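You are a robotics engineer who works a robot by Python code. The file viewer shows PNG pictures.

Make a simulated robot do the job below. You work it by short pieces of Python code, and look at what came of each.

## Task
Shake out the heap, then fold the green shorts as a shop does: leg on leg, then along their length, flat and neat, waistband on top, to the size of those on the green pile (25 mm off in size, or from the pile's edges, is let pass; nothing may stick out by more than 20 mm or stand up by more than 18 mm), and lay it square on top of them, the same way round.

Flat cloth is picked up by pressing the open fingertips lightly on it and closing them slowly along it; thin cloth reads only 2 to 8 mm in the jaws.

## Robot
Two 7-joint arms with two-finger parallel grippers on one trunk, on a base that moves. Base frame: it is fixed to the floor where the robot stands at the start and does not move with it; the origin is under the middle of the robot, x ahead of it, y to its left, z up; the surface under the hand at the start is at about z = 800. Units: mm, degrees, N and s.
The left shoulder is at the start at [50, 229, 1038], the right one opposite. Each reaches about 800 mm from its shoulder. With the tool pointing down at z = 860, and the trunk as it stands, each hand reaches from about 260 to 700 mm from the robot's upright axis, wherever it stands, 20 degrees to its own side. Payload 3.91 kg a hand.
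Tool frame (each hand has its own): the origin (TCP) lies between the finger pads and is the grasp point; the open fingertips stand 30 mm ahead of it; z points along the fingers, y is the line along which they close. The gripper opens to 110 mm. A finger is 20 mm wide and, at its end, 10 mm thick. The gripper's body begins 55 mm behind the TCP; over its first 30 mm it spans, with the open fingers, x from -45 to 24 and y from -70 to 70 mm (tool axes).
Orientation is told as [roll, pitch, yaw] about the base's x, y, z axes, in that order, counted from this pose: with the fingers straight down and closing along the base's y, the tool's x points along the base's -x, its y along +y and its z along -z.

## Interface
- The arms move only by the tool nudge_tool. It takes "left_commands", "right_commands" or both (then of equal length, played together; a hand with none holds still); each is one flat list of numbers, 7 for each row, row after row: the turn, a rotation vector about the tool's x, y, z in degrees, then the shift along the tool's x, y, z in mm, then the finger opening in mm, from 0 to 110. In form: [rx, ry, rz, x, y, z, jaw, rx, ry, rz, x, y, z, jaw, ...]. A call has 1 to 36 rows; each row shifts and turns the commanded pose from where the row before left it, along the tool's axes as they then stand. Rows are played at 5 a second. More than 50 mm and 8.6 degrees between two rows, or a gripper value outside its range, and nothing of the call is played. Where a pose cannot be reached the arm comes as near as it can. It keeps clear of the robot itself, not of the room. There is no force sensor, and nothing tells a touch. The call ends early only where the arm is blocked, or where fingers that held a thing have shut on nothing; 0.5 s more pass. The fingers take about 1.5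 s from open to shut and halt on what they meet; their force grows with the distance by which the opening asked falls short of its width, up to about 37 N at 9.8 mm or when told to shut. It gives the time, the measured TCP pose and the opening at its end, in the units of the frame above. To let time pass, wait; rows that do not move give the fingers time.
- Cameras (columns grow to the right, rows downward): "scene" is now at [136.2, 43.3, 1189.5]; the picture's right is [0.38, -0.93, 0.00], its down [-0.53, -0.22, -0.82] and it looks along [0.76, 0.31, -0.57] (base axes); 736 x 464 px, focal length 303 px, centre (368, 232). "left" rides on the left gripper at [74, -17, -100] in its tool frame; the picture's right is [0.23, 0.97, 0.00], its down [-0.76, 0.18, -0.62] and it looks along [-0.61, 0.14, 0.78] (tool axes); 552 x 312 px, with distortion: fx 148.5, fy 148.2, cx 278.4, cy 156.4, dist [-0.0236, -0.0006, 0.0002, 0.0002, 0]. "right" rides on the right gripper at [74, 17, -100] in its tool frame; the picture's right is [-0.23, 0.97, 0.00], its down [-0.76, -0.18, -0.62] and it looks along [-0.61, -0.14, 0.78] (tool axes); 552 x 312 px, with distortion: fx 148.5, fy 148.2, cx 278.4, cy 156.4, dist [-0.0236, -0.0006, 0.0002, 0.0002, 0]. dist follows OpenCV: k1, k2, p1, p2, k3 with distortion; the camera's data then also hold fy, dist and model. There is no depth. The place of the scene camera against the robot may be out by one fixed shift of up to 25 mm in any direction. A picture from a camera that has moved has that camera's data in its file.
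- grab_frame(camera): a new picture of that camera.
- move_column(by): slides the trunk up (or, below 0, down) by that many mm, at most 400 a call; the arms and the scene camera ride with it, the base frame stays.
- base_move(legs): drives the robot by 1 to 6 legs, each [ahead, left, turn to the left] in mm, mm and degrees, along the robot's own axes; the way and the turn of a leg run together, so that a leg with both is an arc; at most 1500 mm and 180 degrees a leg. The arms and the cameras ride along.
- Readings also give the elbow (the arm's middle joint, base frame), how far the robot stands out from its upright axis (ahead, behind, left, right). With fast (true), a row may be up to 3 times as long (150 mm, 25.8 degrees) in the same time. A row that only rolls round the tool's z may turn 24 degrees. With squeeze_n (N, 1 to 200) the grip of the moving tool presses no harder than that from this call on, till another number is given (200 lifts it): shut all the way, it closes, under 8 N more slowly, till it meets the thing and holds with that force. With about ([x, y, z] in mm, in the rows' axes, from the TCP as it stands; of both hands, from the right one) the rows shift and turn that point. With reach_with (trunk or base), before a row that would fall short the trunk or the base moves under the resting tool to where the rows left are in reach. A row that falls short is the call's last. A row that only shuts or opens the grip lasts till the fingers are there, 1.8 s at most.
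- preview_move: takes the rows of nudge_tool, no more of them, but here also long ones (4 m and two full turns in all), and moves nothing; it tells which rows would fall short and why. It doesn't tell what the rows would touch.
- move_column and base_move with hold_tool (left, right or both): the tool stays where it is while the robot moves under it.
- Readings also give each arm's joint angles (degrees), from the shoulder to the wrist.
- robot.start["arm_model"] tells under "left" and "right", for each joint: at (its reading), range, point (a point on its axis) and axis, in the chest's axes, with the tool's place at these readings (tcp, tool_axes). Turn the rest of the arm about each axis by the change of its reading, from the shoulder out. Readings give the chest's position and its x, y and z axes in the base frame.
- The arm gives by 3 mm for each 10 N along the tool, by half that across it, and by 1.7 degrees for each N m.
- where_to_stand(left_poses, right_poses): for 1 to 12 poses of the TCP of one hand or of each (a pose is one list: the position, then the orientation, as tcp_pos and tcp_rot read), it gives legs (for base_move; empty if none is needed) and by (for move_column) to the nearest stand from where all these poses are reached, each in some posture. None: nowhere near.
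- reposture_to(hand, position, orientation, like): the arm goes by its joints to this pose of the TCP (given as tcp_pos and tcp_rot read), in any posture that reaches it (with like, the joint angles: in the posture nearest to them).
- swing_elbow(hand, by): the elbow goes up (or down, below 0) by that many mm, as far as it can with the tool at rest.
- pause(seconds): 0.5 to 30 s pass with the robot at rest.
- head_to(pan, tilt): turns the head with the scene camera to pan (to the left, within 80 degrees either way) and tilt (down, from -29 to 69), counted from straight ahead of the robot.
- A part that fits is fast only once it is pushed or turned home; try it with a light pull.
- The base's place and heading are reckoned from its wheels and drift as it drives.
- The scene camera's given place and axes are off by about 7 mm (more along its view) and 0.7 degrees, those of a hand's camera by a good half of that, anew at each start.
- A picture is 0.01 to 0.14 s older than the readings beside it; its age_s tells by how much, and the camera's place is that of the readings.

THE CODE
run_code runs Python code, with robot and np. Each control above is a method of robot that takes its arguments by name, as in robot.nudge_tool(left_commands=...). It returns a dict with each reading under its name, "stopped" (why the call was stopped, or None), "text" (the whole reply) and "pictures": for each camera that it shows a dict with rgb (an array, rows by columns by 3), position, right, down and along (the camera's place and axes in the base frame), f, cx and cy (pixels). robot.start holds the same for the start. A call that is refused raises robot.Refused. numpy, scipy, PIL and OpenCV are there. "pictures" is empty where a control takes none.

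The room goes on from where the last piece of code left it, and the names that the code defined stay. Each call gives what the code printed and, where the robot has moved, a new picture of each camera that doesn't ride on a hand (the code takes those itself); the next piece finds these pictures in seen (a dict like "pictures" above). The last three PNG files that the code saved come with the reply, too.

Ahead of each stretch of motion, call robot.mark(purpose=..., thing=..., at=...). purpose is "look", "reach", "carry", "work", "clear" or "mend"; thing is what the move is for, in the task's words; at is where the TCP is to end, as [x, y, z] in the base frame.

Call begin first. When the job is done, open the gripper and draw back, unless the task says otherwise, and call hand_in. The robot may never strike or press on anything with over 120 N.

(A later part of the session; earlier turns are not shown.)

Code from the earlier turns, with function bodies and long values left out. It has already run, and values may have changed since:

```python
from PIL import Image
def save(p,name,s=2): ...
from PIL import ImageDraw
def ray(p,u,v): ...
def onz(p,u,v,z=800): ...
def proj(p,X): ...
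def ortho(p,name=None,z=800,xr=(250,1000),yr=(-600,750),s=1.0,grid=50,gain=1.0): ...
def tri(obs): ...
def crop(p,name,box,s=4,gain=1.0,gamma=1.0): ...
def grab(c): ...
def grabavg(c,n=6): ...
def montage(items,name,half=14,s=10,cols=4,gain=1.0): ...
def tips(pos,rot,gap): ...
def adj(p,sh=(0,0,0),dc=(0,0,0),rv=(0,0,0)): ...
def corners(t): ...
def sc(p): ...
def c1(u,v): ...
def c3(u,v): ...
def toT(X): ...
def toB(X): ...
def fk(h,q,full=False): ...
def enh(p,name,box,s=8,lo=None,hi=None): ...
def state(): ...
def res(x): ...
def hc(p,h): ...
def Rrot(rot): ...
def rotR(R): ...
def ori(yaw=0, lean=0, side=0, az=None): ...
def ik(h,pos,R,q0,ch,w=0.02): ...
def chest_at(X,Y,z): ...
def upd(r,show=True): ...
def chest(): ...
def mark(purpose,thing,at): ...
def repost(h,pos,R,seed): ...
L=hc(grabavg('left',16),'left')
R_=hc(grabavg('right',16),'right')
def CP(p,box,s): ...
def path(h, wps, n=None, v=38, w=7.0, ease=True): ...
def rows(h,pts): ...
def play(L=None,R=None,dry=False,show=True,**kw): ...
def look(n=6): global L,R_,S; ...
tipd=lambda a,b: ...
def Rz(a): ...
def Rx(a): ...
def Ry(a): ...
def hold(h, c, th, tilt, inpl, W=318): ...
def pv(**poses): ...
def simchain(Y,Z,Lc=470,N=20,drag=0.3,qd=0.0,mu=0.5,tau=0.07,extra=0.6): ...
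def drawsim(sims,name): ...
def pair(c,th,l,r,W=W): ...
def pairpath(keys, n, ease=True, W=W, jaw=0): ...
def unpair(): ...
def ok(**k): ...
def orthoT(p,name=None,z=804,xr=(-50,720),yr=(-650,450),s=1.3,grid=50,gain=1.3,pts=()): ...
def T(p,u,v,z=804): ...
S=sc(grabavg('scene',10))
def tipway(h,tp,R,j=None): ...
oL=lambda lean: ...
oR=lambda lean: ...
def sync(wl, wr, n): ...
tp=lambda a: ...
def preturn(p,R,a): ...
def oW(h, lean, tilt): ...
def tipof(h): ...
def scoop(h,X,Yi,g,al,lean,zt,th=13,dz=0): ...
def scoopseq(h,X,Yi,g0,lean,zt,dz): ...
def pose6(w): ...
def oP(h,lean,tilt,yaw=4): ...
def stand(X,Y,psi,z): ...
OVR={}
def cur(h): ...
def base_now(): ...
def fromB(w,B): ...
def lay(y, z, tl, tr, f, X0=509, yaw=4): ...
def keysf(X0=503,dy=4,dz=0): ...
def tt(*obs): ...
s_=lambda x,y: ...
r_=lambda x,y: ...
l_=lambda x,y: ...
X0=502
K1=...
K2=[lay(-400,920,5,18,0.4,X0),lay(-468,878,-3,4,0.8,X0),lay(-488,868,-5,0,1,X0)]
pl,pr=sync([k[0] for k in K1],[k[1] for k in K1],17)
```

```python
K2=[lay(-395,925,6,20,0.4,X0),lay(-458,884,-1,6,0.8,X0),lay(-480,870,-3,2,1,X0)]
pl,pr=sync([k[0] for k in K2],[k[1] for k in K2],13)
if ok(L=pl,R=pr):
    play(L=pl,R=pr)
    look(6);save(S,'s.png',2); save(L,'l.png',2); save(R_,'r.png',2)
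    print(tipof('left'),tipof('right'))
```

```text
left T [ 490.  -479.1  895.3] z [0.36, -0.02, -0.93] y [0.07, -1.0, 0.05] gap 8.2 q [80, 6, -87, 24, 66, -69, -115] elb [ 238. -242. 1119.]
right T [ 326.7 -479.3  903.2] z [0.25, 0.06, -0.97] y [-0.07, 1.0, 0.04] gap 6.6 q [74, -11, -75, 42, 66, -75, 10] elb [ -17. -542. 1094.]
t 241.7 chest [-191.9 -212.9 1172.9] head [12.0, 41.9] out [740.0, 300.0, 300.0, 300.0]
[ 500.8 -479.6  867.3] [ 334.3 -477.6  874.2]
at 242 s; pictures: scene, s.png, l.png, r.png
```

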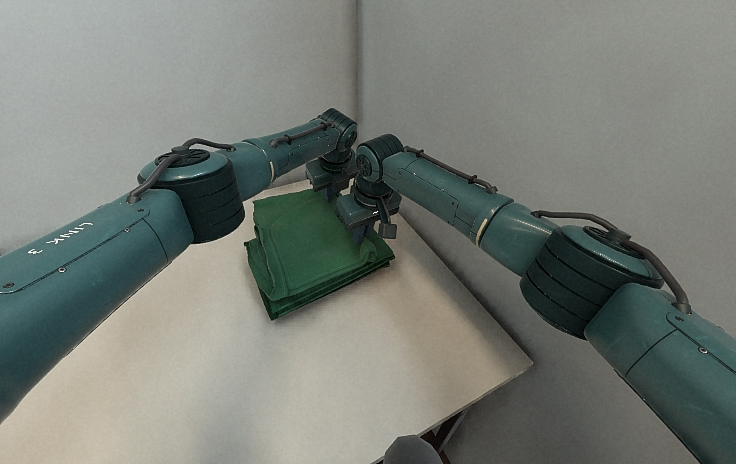

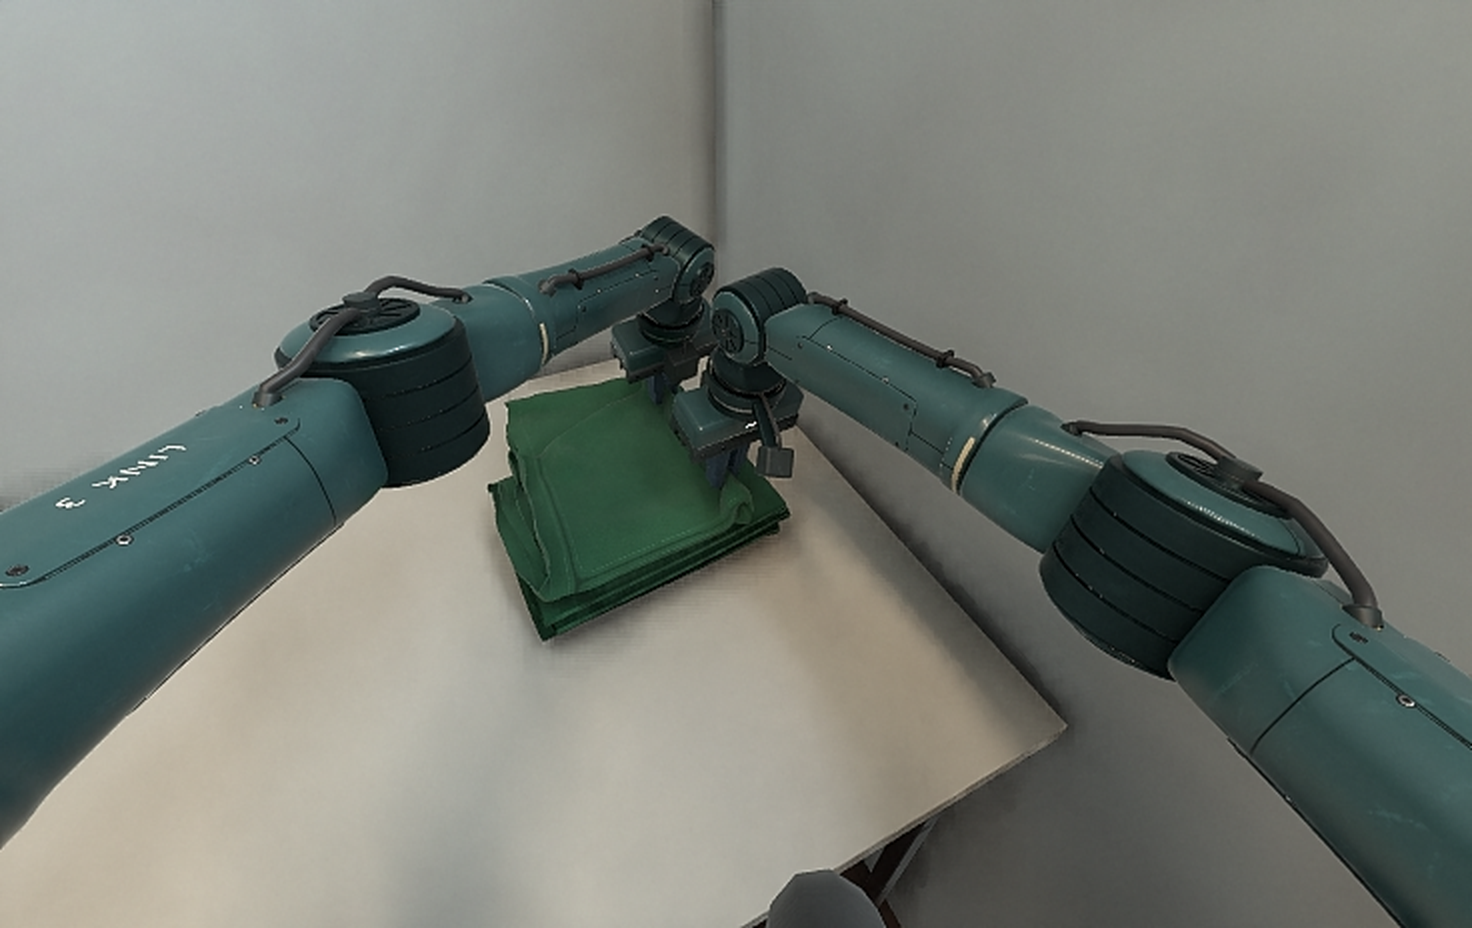

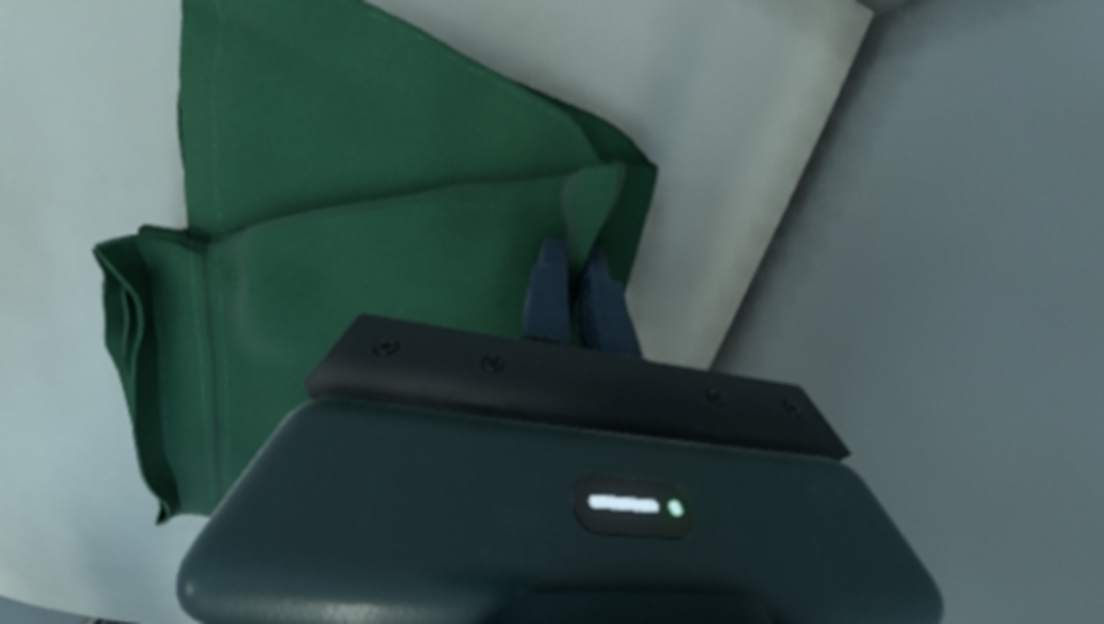

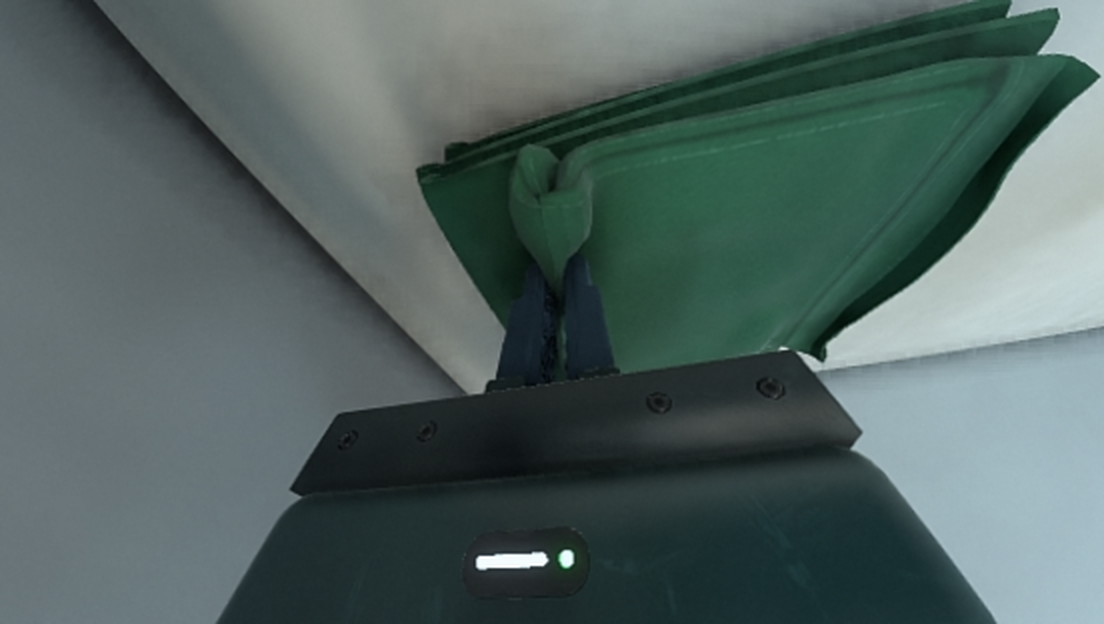

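```python
PILE=[(264,-268),(460,-257),(465,-297),(484,-325),(560,-323),(560,-333),(577,-334),(574,-485),(562,-521),(289,-538)]
def orthoP(p,name,z=852,s=2.4,gain=1.8,xr=(220,660),yr=(-600,-200)):
    orthoT(p,name,z=z,xr=xr,yr=yr,s=s,gain=gain)
    I=Image.open(name);D=ImageDraw.Draw(I,'RGBA')
    D.line([((yr[1]-b)*s,(xr[1]-a)*s) for a,b in PILE+PILE[:1]],fill=(255,255,0,200),width=1);I.save(name)
orthoP(S,'o1.png');orthoP(L,'o2.png',gain=2.2);orthoP(R_,'o3.png')
print(toT(S['position']),toT(R_['position']),toT(L['position']))
```

```text
[ -82.5 -287.9 1311.4] [ 228.4 -473.3  981.6] [ 521.  -454.5 1015.3]
at 242 s; pictures: o1.png, o2.png, o3.png
```

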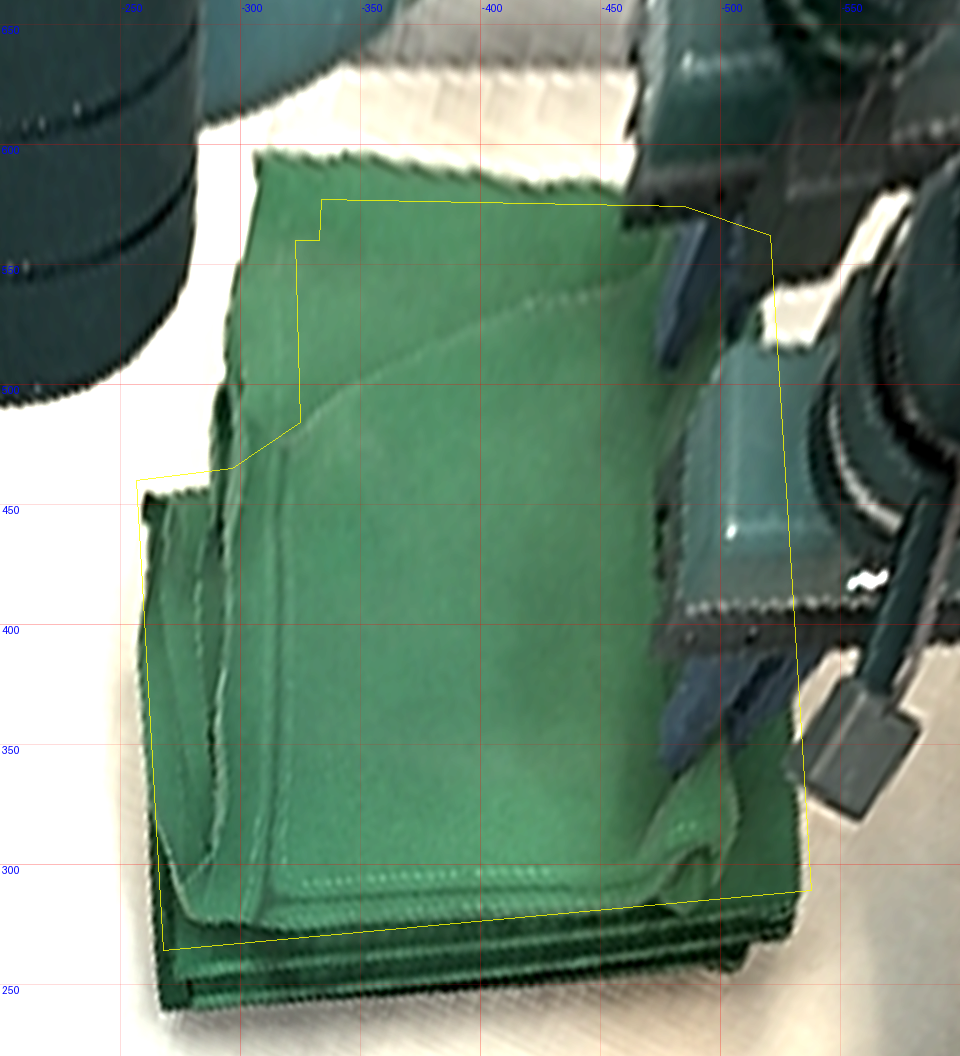

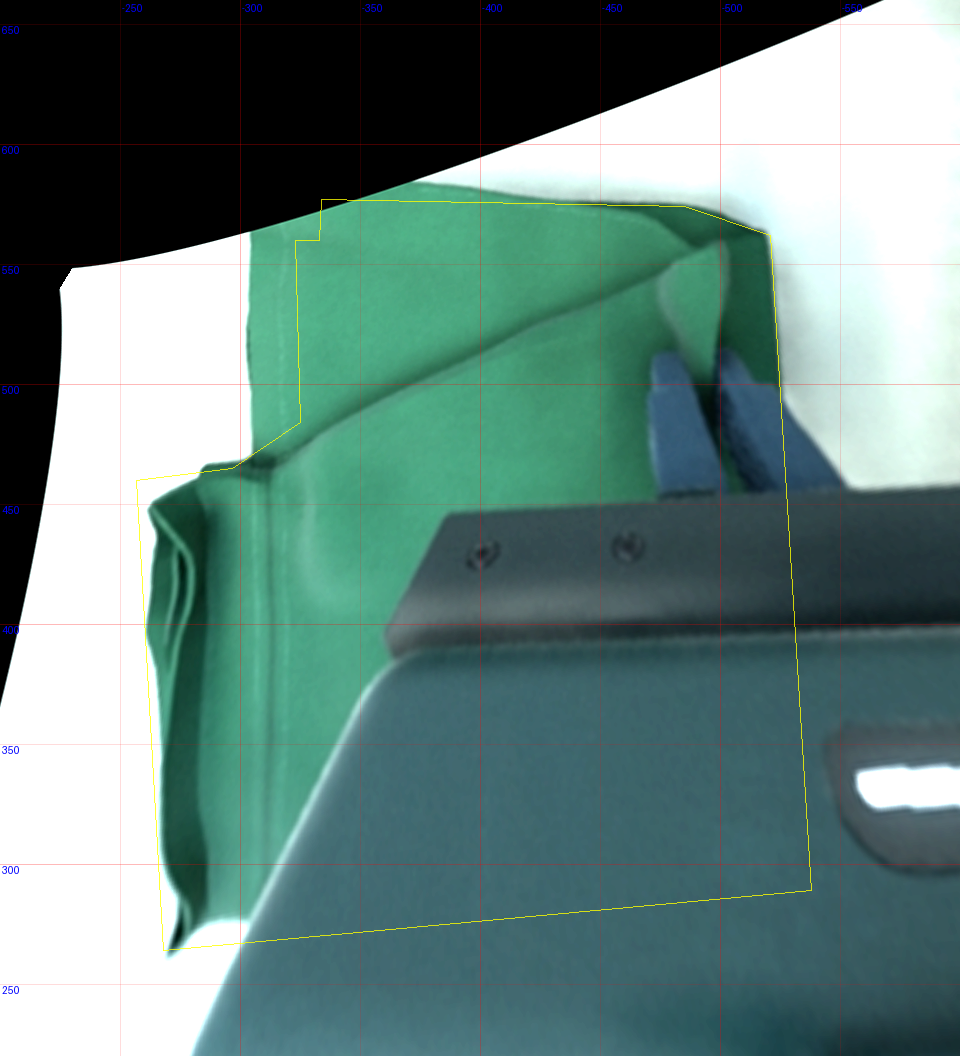

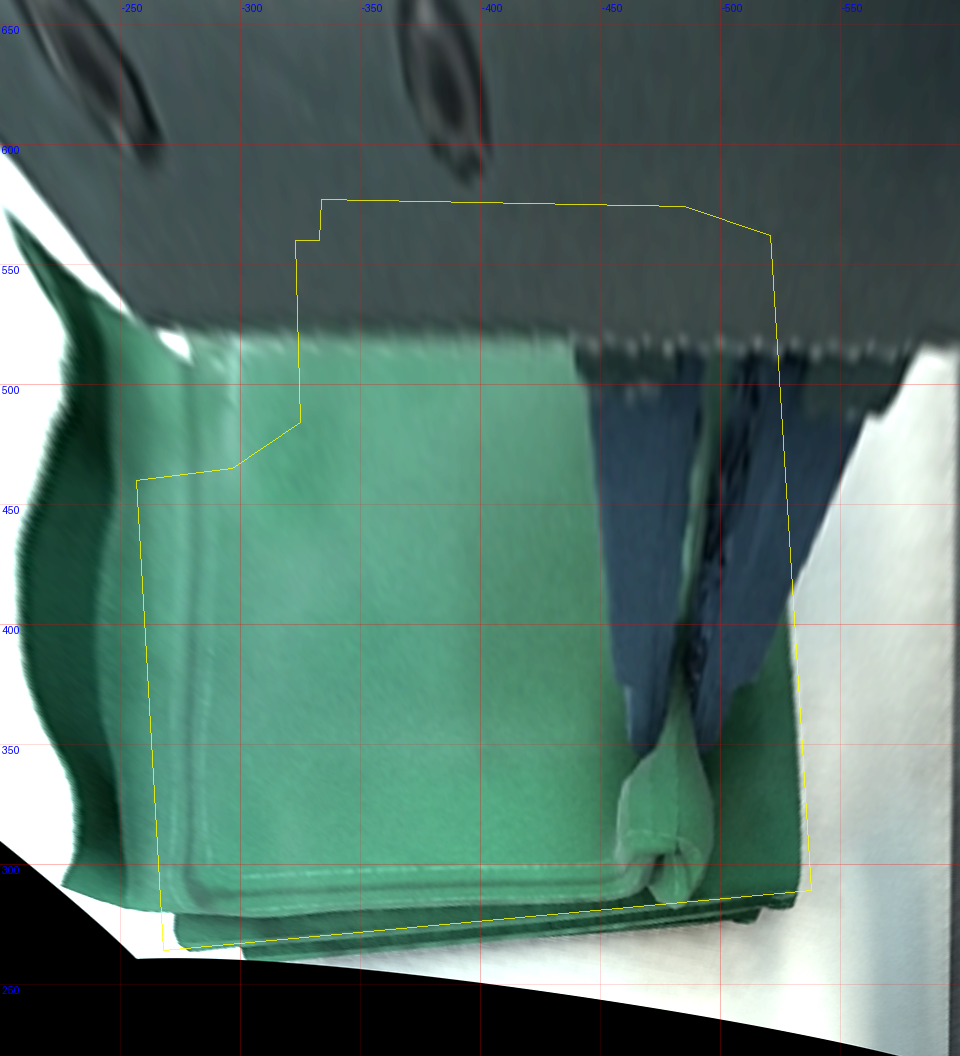

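```python
enh(S,'c1.png',(235,180,405,330),s=7)
enh(R_,'c2.png',(370,0,552,195),s=6)
enh(L,'c3.png',(30,90,170,280),s=6)
```

```text
at 242 s; pictures: c1.png, c2.png, c3.png
```

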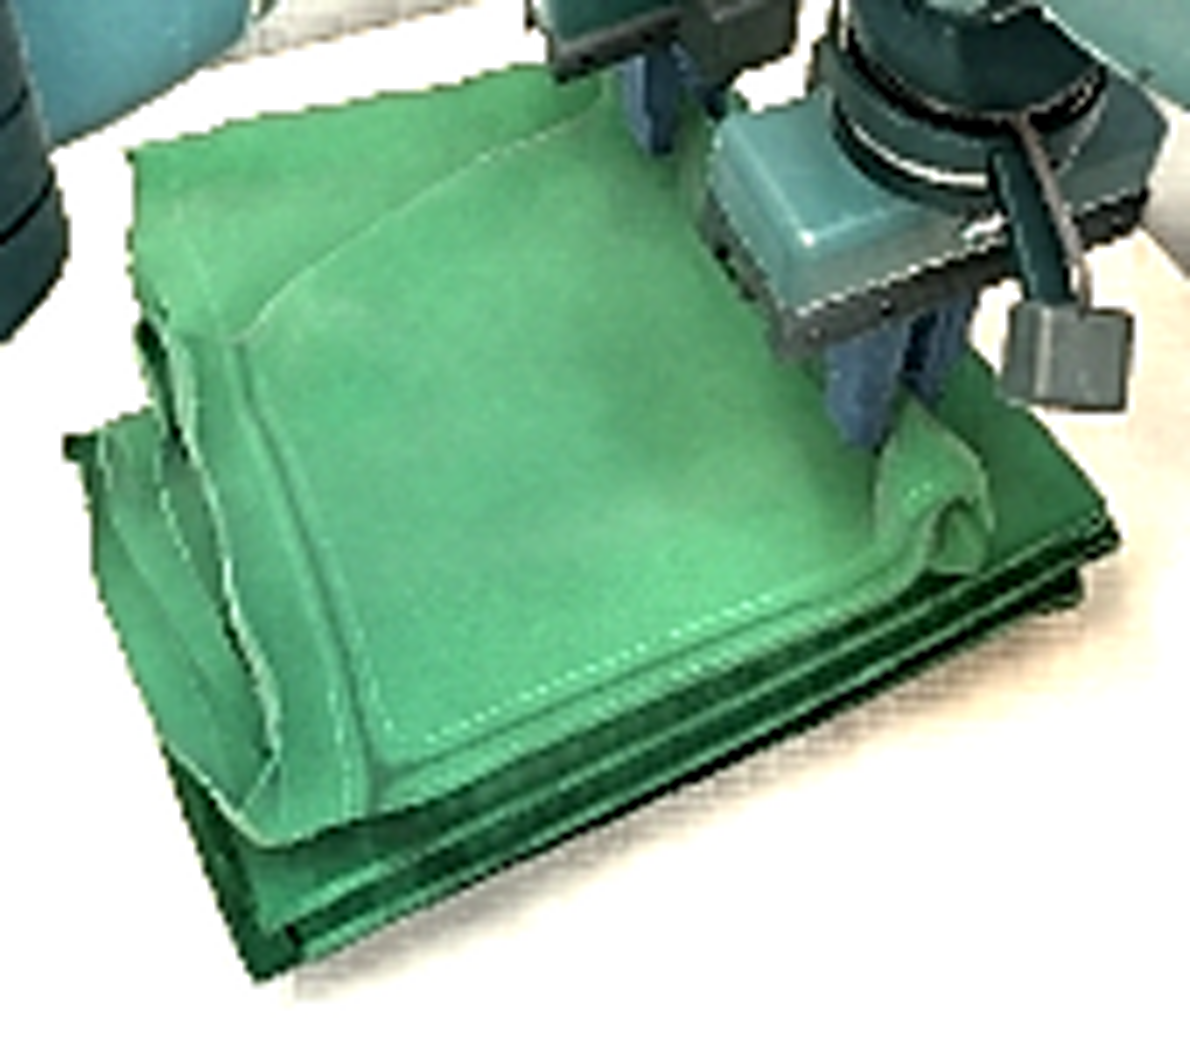

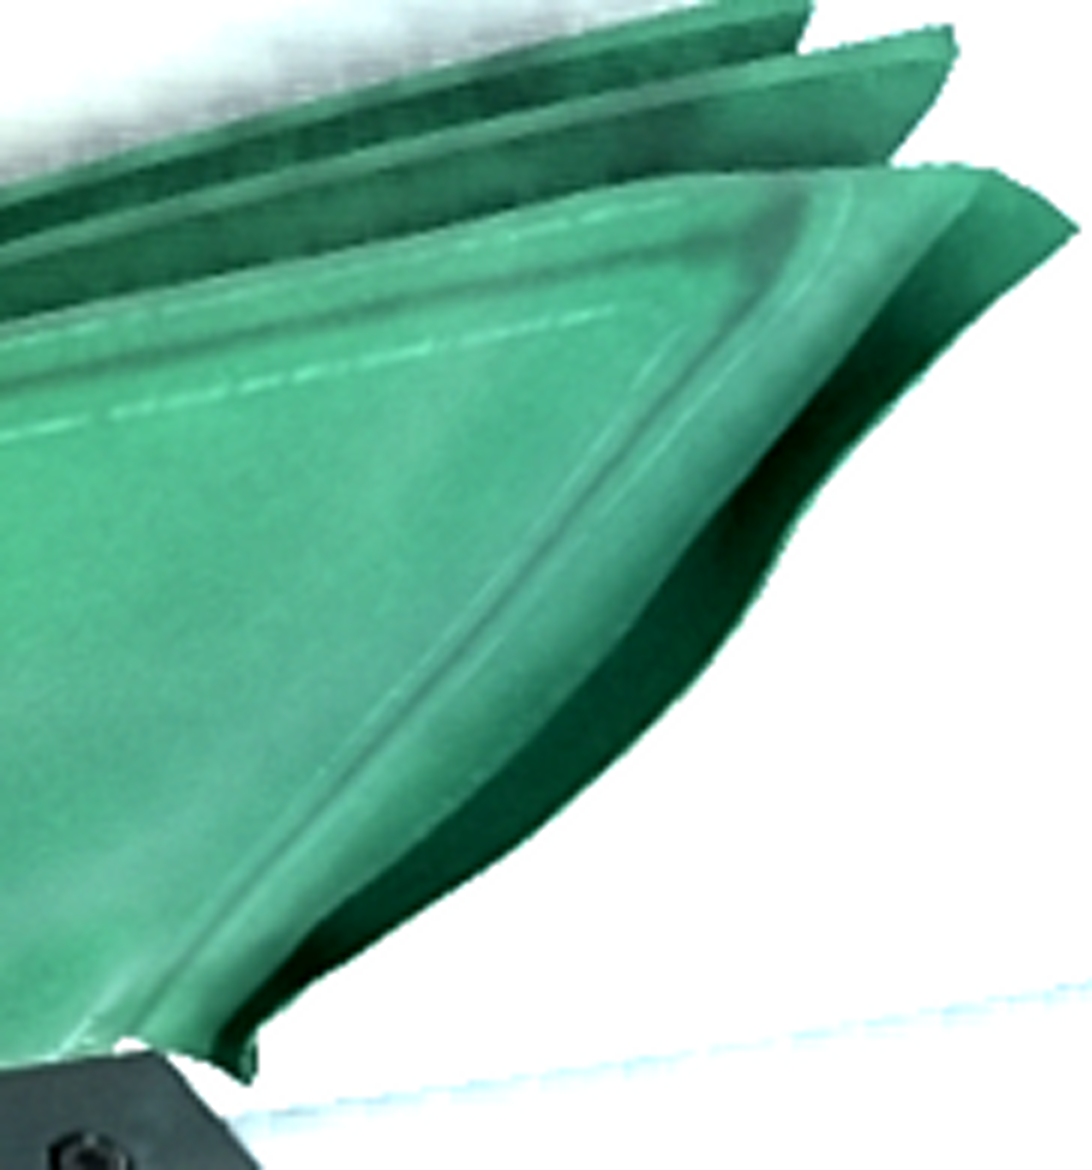

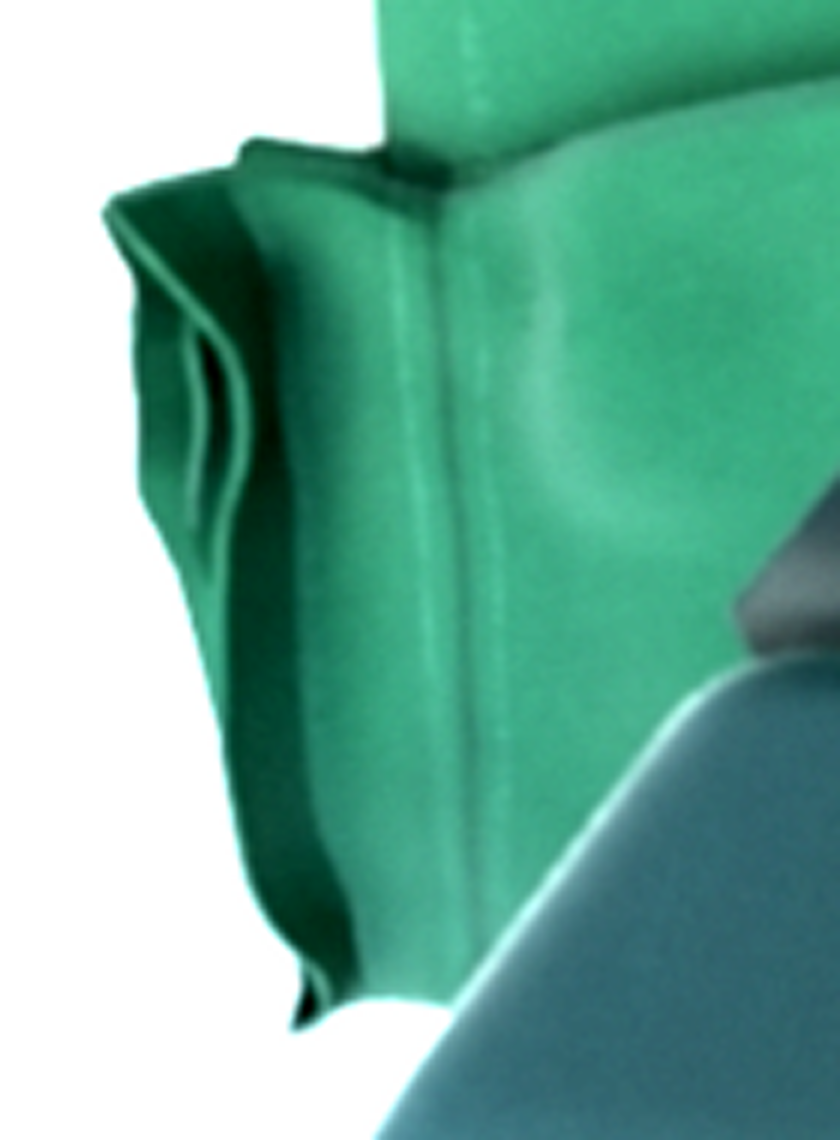

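```python
s_=lambda x,y:(S,235+x/7-0.5,180+y/7-0.5)
r_=lambda x,y:(R_,370+x/6-0.5,y/6-0.5)
l_=lambda x,y:(L,30+x/6-0.5,90+y/6-0.5)
print('near corner',tt(r_(1078,228),l_(293,1030)),tt(r_(1078,228),l_(293,1030),s_(163,748)))
print('far corner',tt(r_(248,1083),l_(105,210)),tt(r_(248,1083),l_(105,210),s_(145,320)))
print('near bend',tt(r_(990,170),l_(360,990)),tt(r_(990,170),s_(270,845)))
print('pile top corner',tt(r_(955,28),s_(275,925)), 'pile fold corner',tt((R_,208.5,85),s_(1112,518)))
print('L lower far corner', tt(l_(245,140),s_(100,430)))
```

```text
near corner (array([ 280., -279.,  871.]), array([8.2, 8.2])) (array([ 286., -273.,  874.]), array([ 6.8, 15. , 15.1]))
far corner (array([ 461., -294.,  888.]), array([6.6, 6.6])) (array([ 460., -294.,  886.]), array([7.5, 6. , 2.7]))
near bend (array([ 277., -281.,  859.]), array([8.3, 8.3])) (array([ 272., -280.,  865.]), array([3.8, 3.8]))
pile top corner (array([ 262., -274.,  847.]), array([3.8, 3.8])) pile fold corner (array([ 286., -534.,  844.]), array([1.2, 1.2]))
L lower far corner (array([ 463., -272.,  842.]), array([1.7, 1.7]))
at 242 s; pictures: none, as the robot has not moved
```

```python
wl=[tipway('left',[500.5,-486,865],oP('left',21,-5,7.5),0)]
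wr=[tipway('right',[335,-494,871],oP('right',15,0,7.5),0)]
pl,pr=sync(wl,wr,5)
wl2=[tipway('left',[502,-506,869],oP('left',22,-13,7.5),70)]
wr2=[tipway('right',[337,-514,874],oP('right',15,-6,7.5),70)]
OVR['left']=pl[-1][:2];OVR['right']=pr[-1][:2]
pl2,pr2=sync(wl2,wr2,7)
OVR.clear()
print(ok(L=pl+pl2,R=pr+pr2))
```

```text
True
at 242 s; pictures: scene
```

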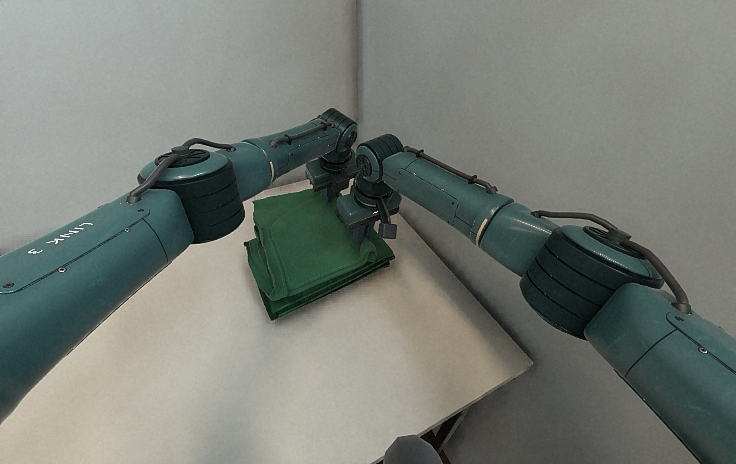

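```python
mark('carry','folded green shorts',wl[0][0])
play(L=pl,R=pr)
look(6)
orthoP(S,'o1.png');orthoP(L,'o2.png',gain=2.2);save(R_,'r.png',2)
print(tipof('left'),tipof('right'))
```

```text
left T [ 489.5 -484.   893.5] z [0.37, -0.04, -0.93] y [0.13, -0.99, 0.09] gap 8.2 q [80, 6, -87, 24, 66, -68, -111] elb [ 238. -243. 1117.]
right T [ 327.3 -494.2  900.6] z [0.26, 0.03, -0.97] y [-0.12, 0.99, -0.0] gap 6.6 q [74, -11, -76, 41, 66, -74, 5] elb [ -19. -544. 1095.]
t 243.2 chest [-191.9 -212.6 1172.9] head [12.0, 41.9] out [740.0, 300.0, 300.0, 300.0]
[ 500.6 -485.1  865.7] [ 335.  -493.2  871.6]
at 243 s; pictures: scene, o1.png, o2.png, r.png
```

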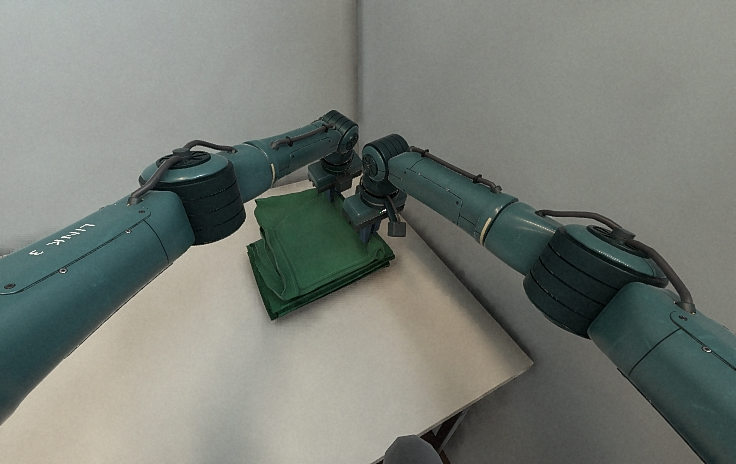

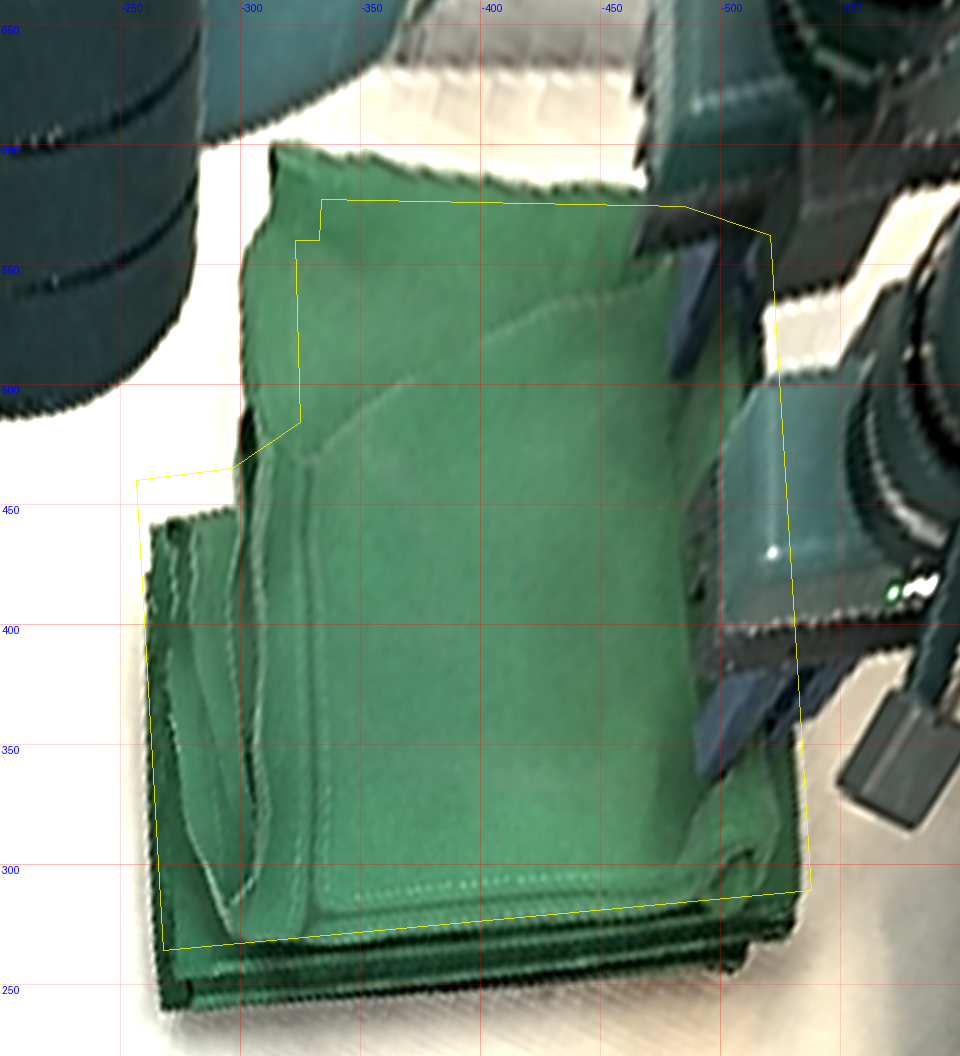

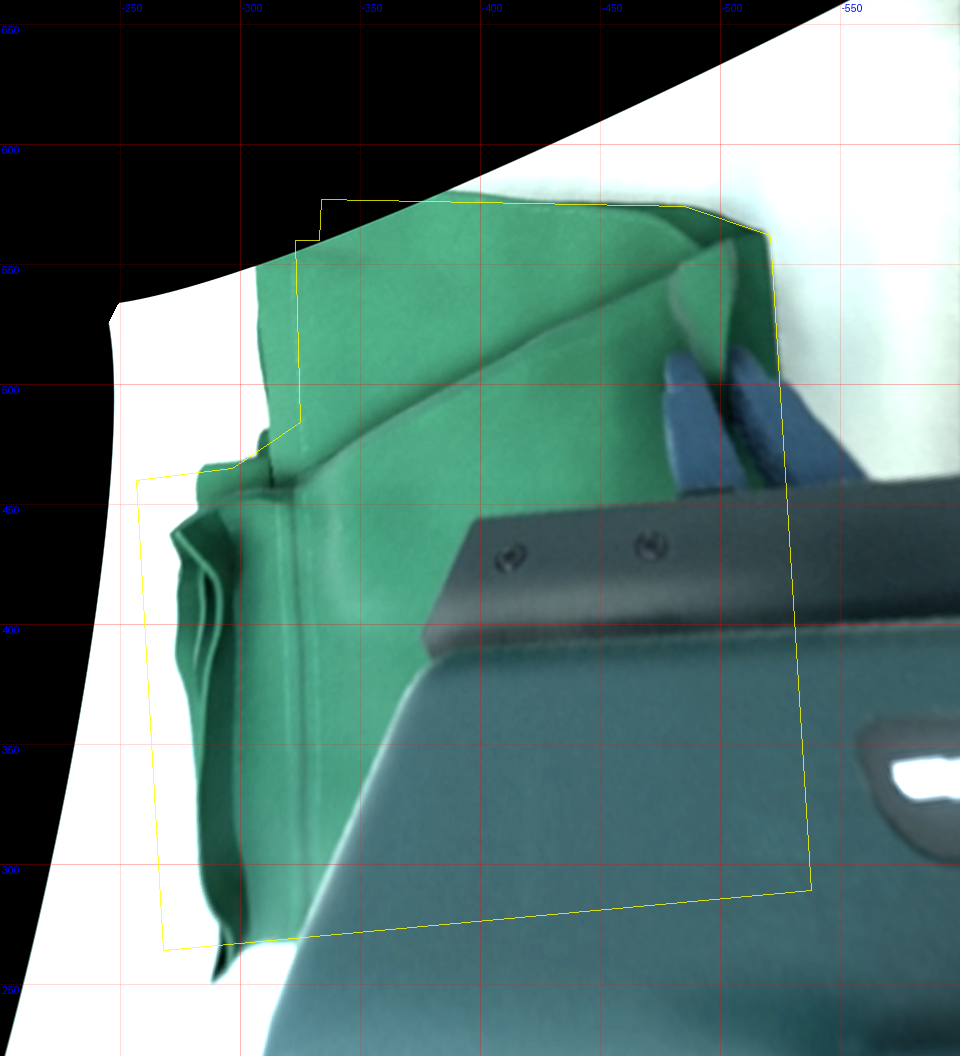

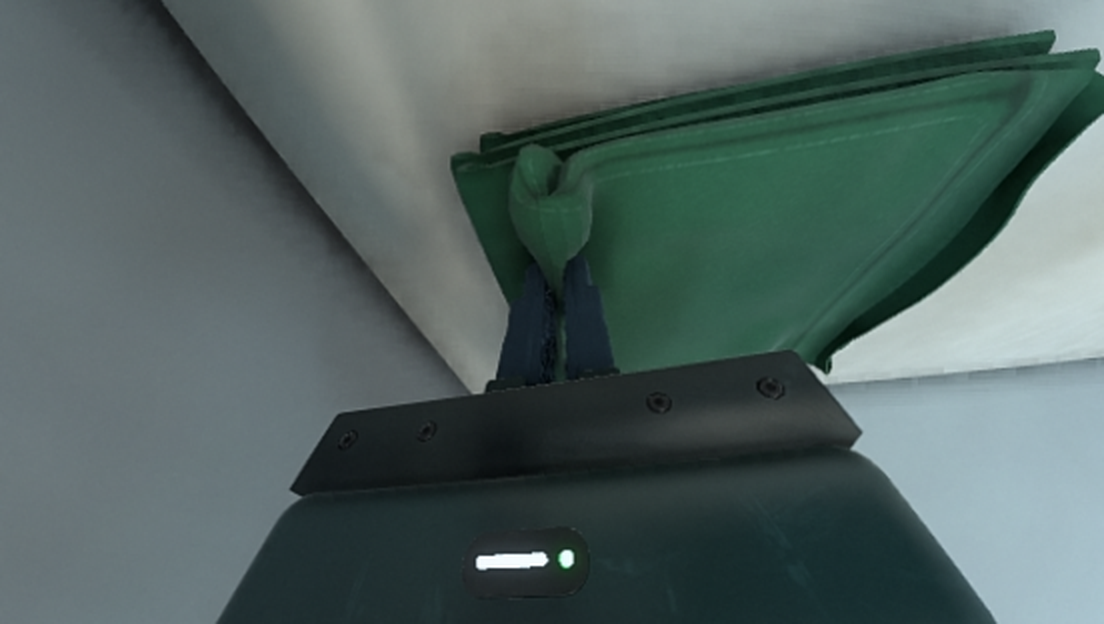

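```python
wl2=[tipway('left',[502,-505,869],oP('left',22,-13,7.5),70)]
wr2=[tipway('right',[337,-513,874],oP('right',15,-6,7.5),70)]
pl2,pr2=sync(wl2,wr2,7)
# jaws lead the shift
for P_ in (pl2,pr2):
    for i in range(len(P_)): P_[i]=(P_[i][0],P_[i][1],min(70,18+13*i))
if ok(L=pl2,R=pr2):
    mark('clear','folded green shorts',wl2[0][0])
    play(L=pl2,R=pr2)
    look(6)
    enh(S,'c1.png',(235,170,415,330),s=6);save(L,'l.png',2);save(R_,'r.png',2)
```

```text
left T [ 490.9 -501.2  895.1] z [0.39, -0.15, -0.91] y [0.13, -0.97, 0.22] gap 70.2 q [79, 9, -85, 29, 65, -62, -106] elb [ 246. -229. 1114.]
right T [ 328.9 -512.2  902.2] z [0.27, -0.07, -0.96] y [-0.14, 0.98, -0.11] gap 70.6 q [75, -10, -78, 42, 62, -74, 6] elb [ -19. -547. 1099.]
t 245.0 chest [-191.8 -212.9 1172.9] head [12.0, 41.9] out [760.0, 300.0, 320.0, 300.0]
at 245 s; pictures: scene, c1.png, l.png, r.png
```

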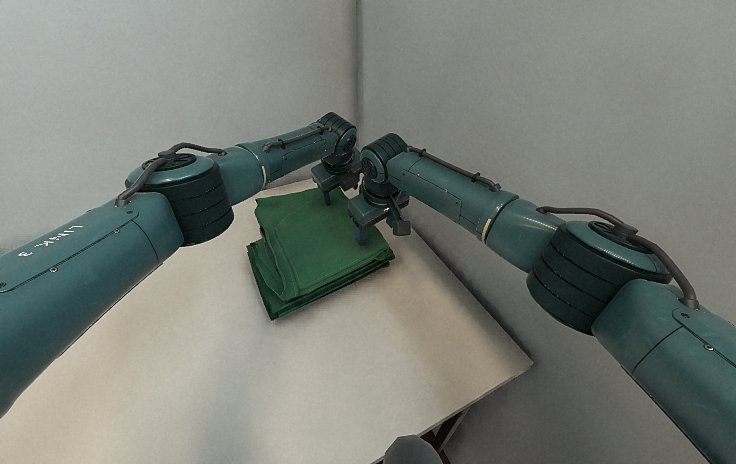

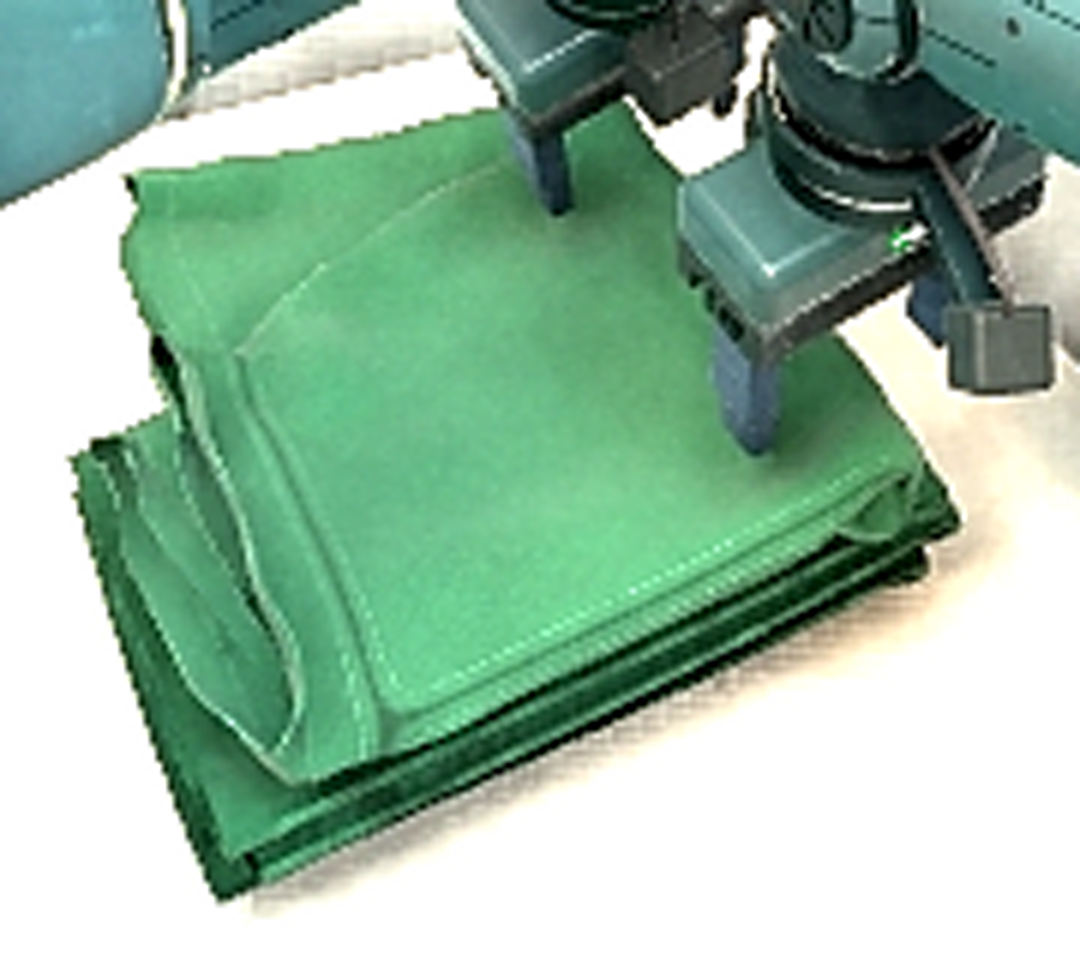

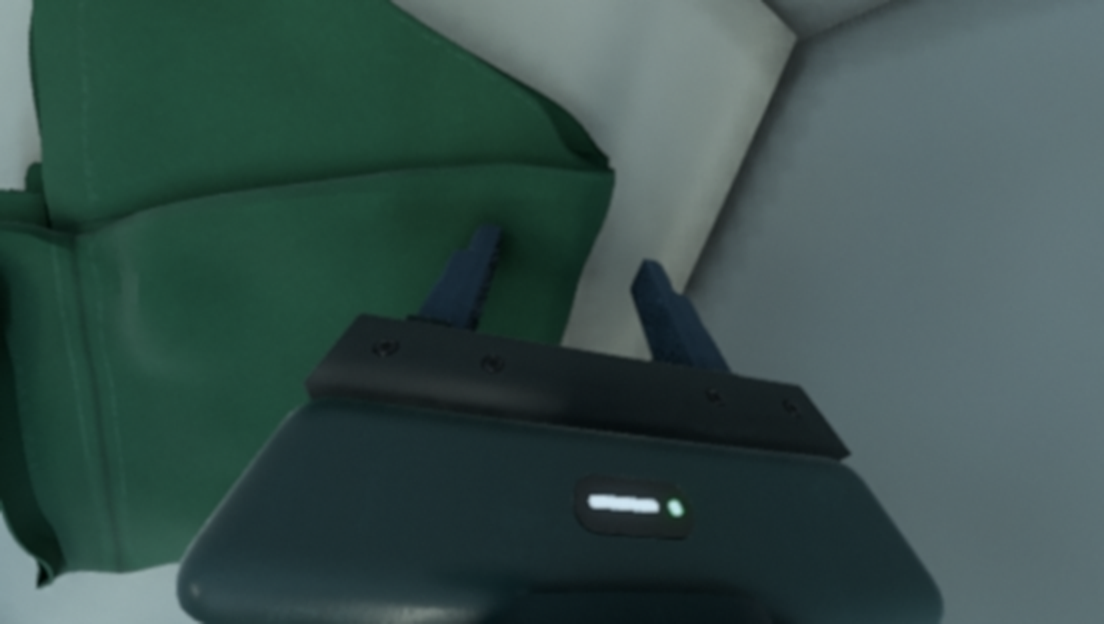

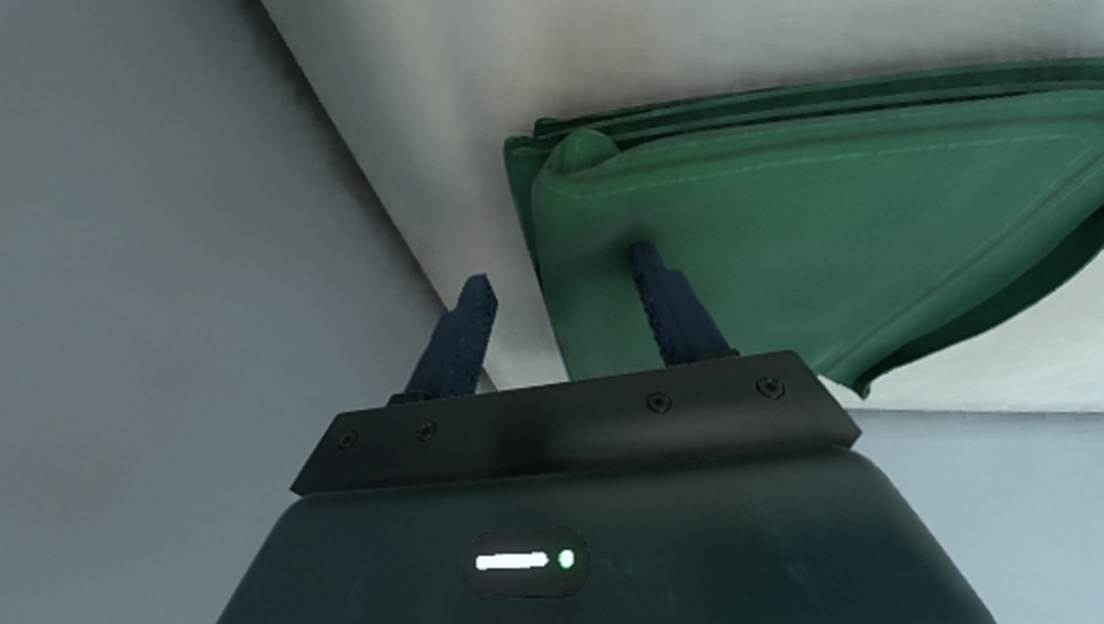

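```python
orthoP(S,'o1.png');orthoP(L,'o2.png',gain=2.2);enh(R_,'c2.png',(240,35,380,150),s=8)
print(toT(S['position']),toT(R_['position']),toT(L['position']))
S4,L4,R4=S,L,R_
```

```text
[ -82.5 -288.  1311.4] [ 228.7 -500.9  977.5] [ 516.4 -454.9 1009.6]
at 245 s; pictures: o1.png, o2.png, c2.png
```

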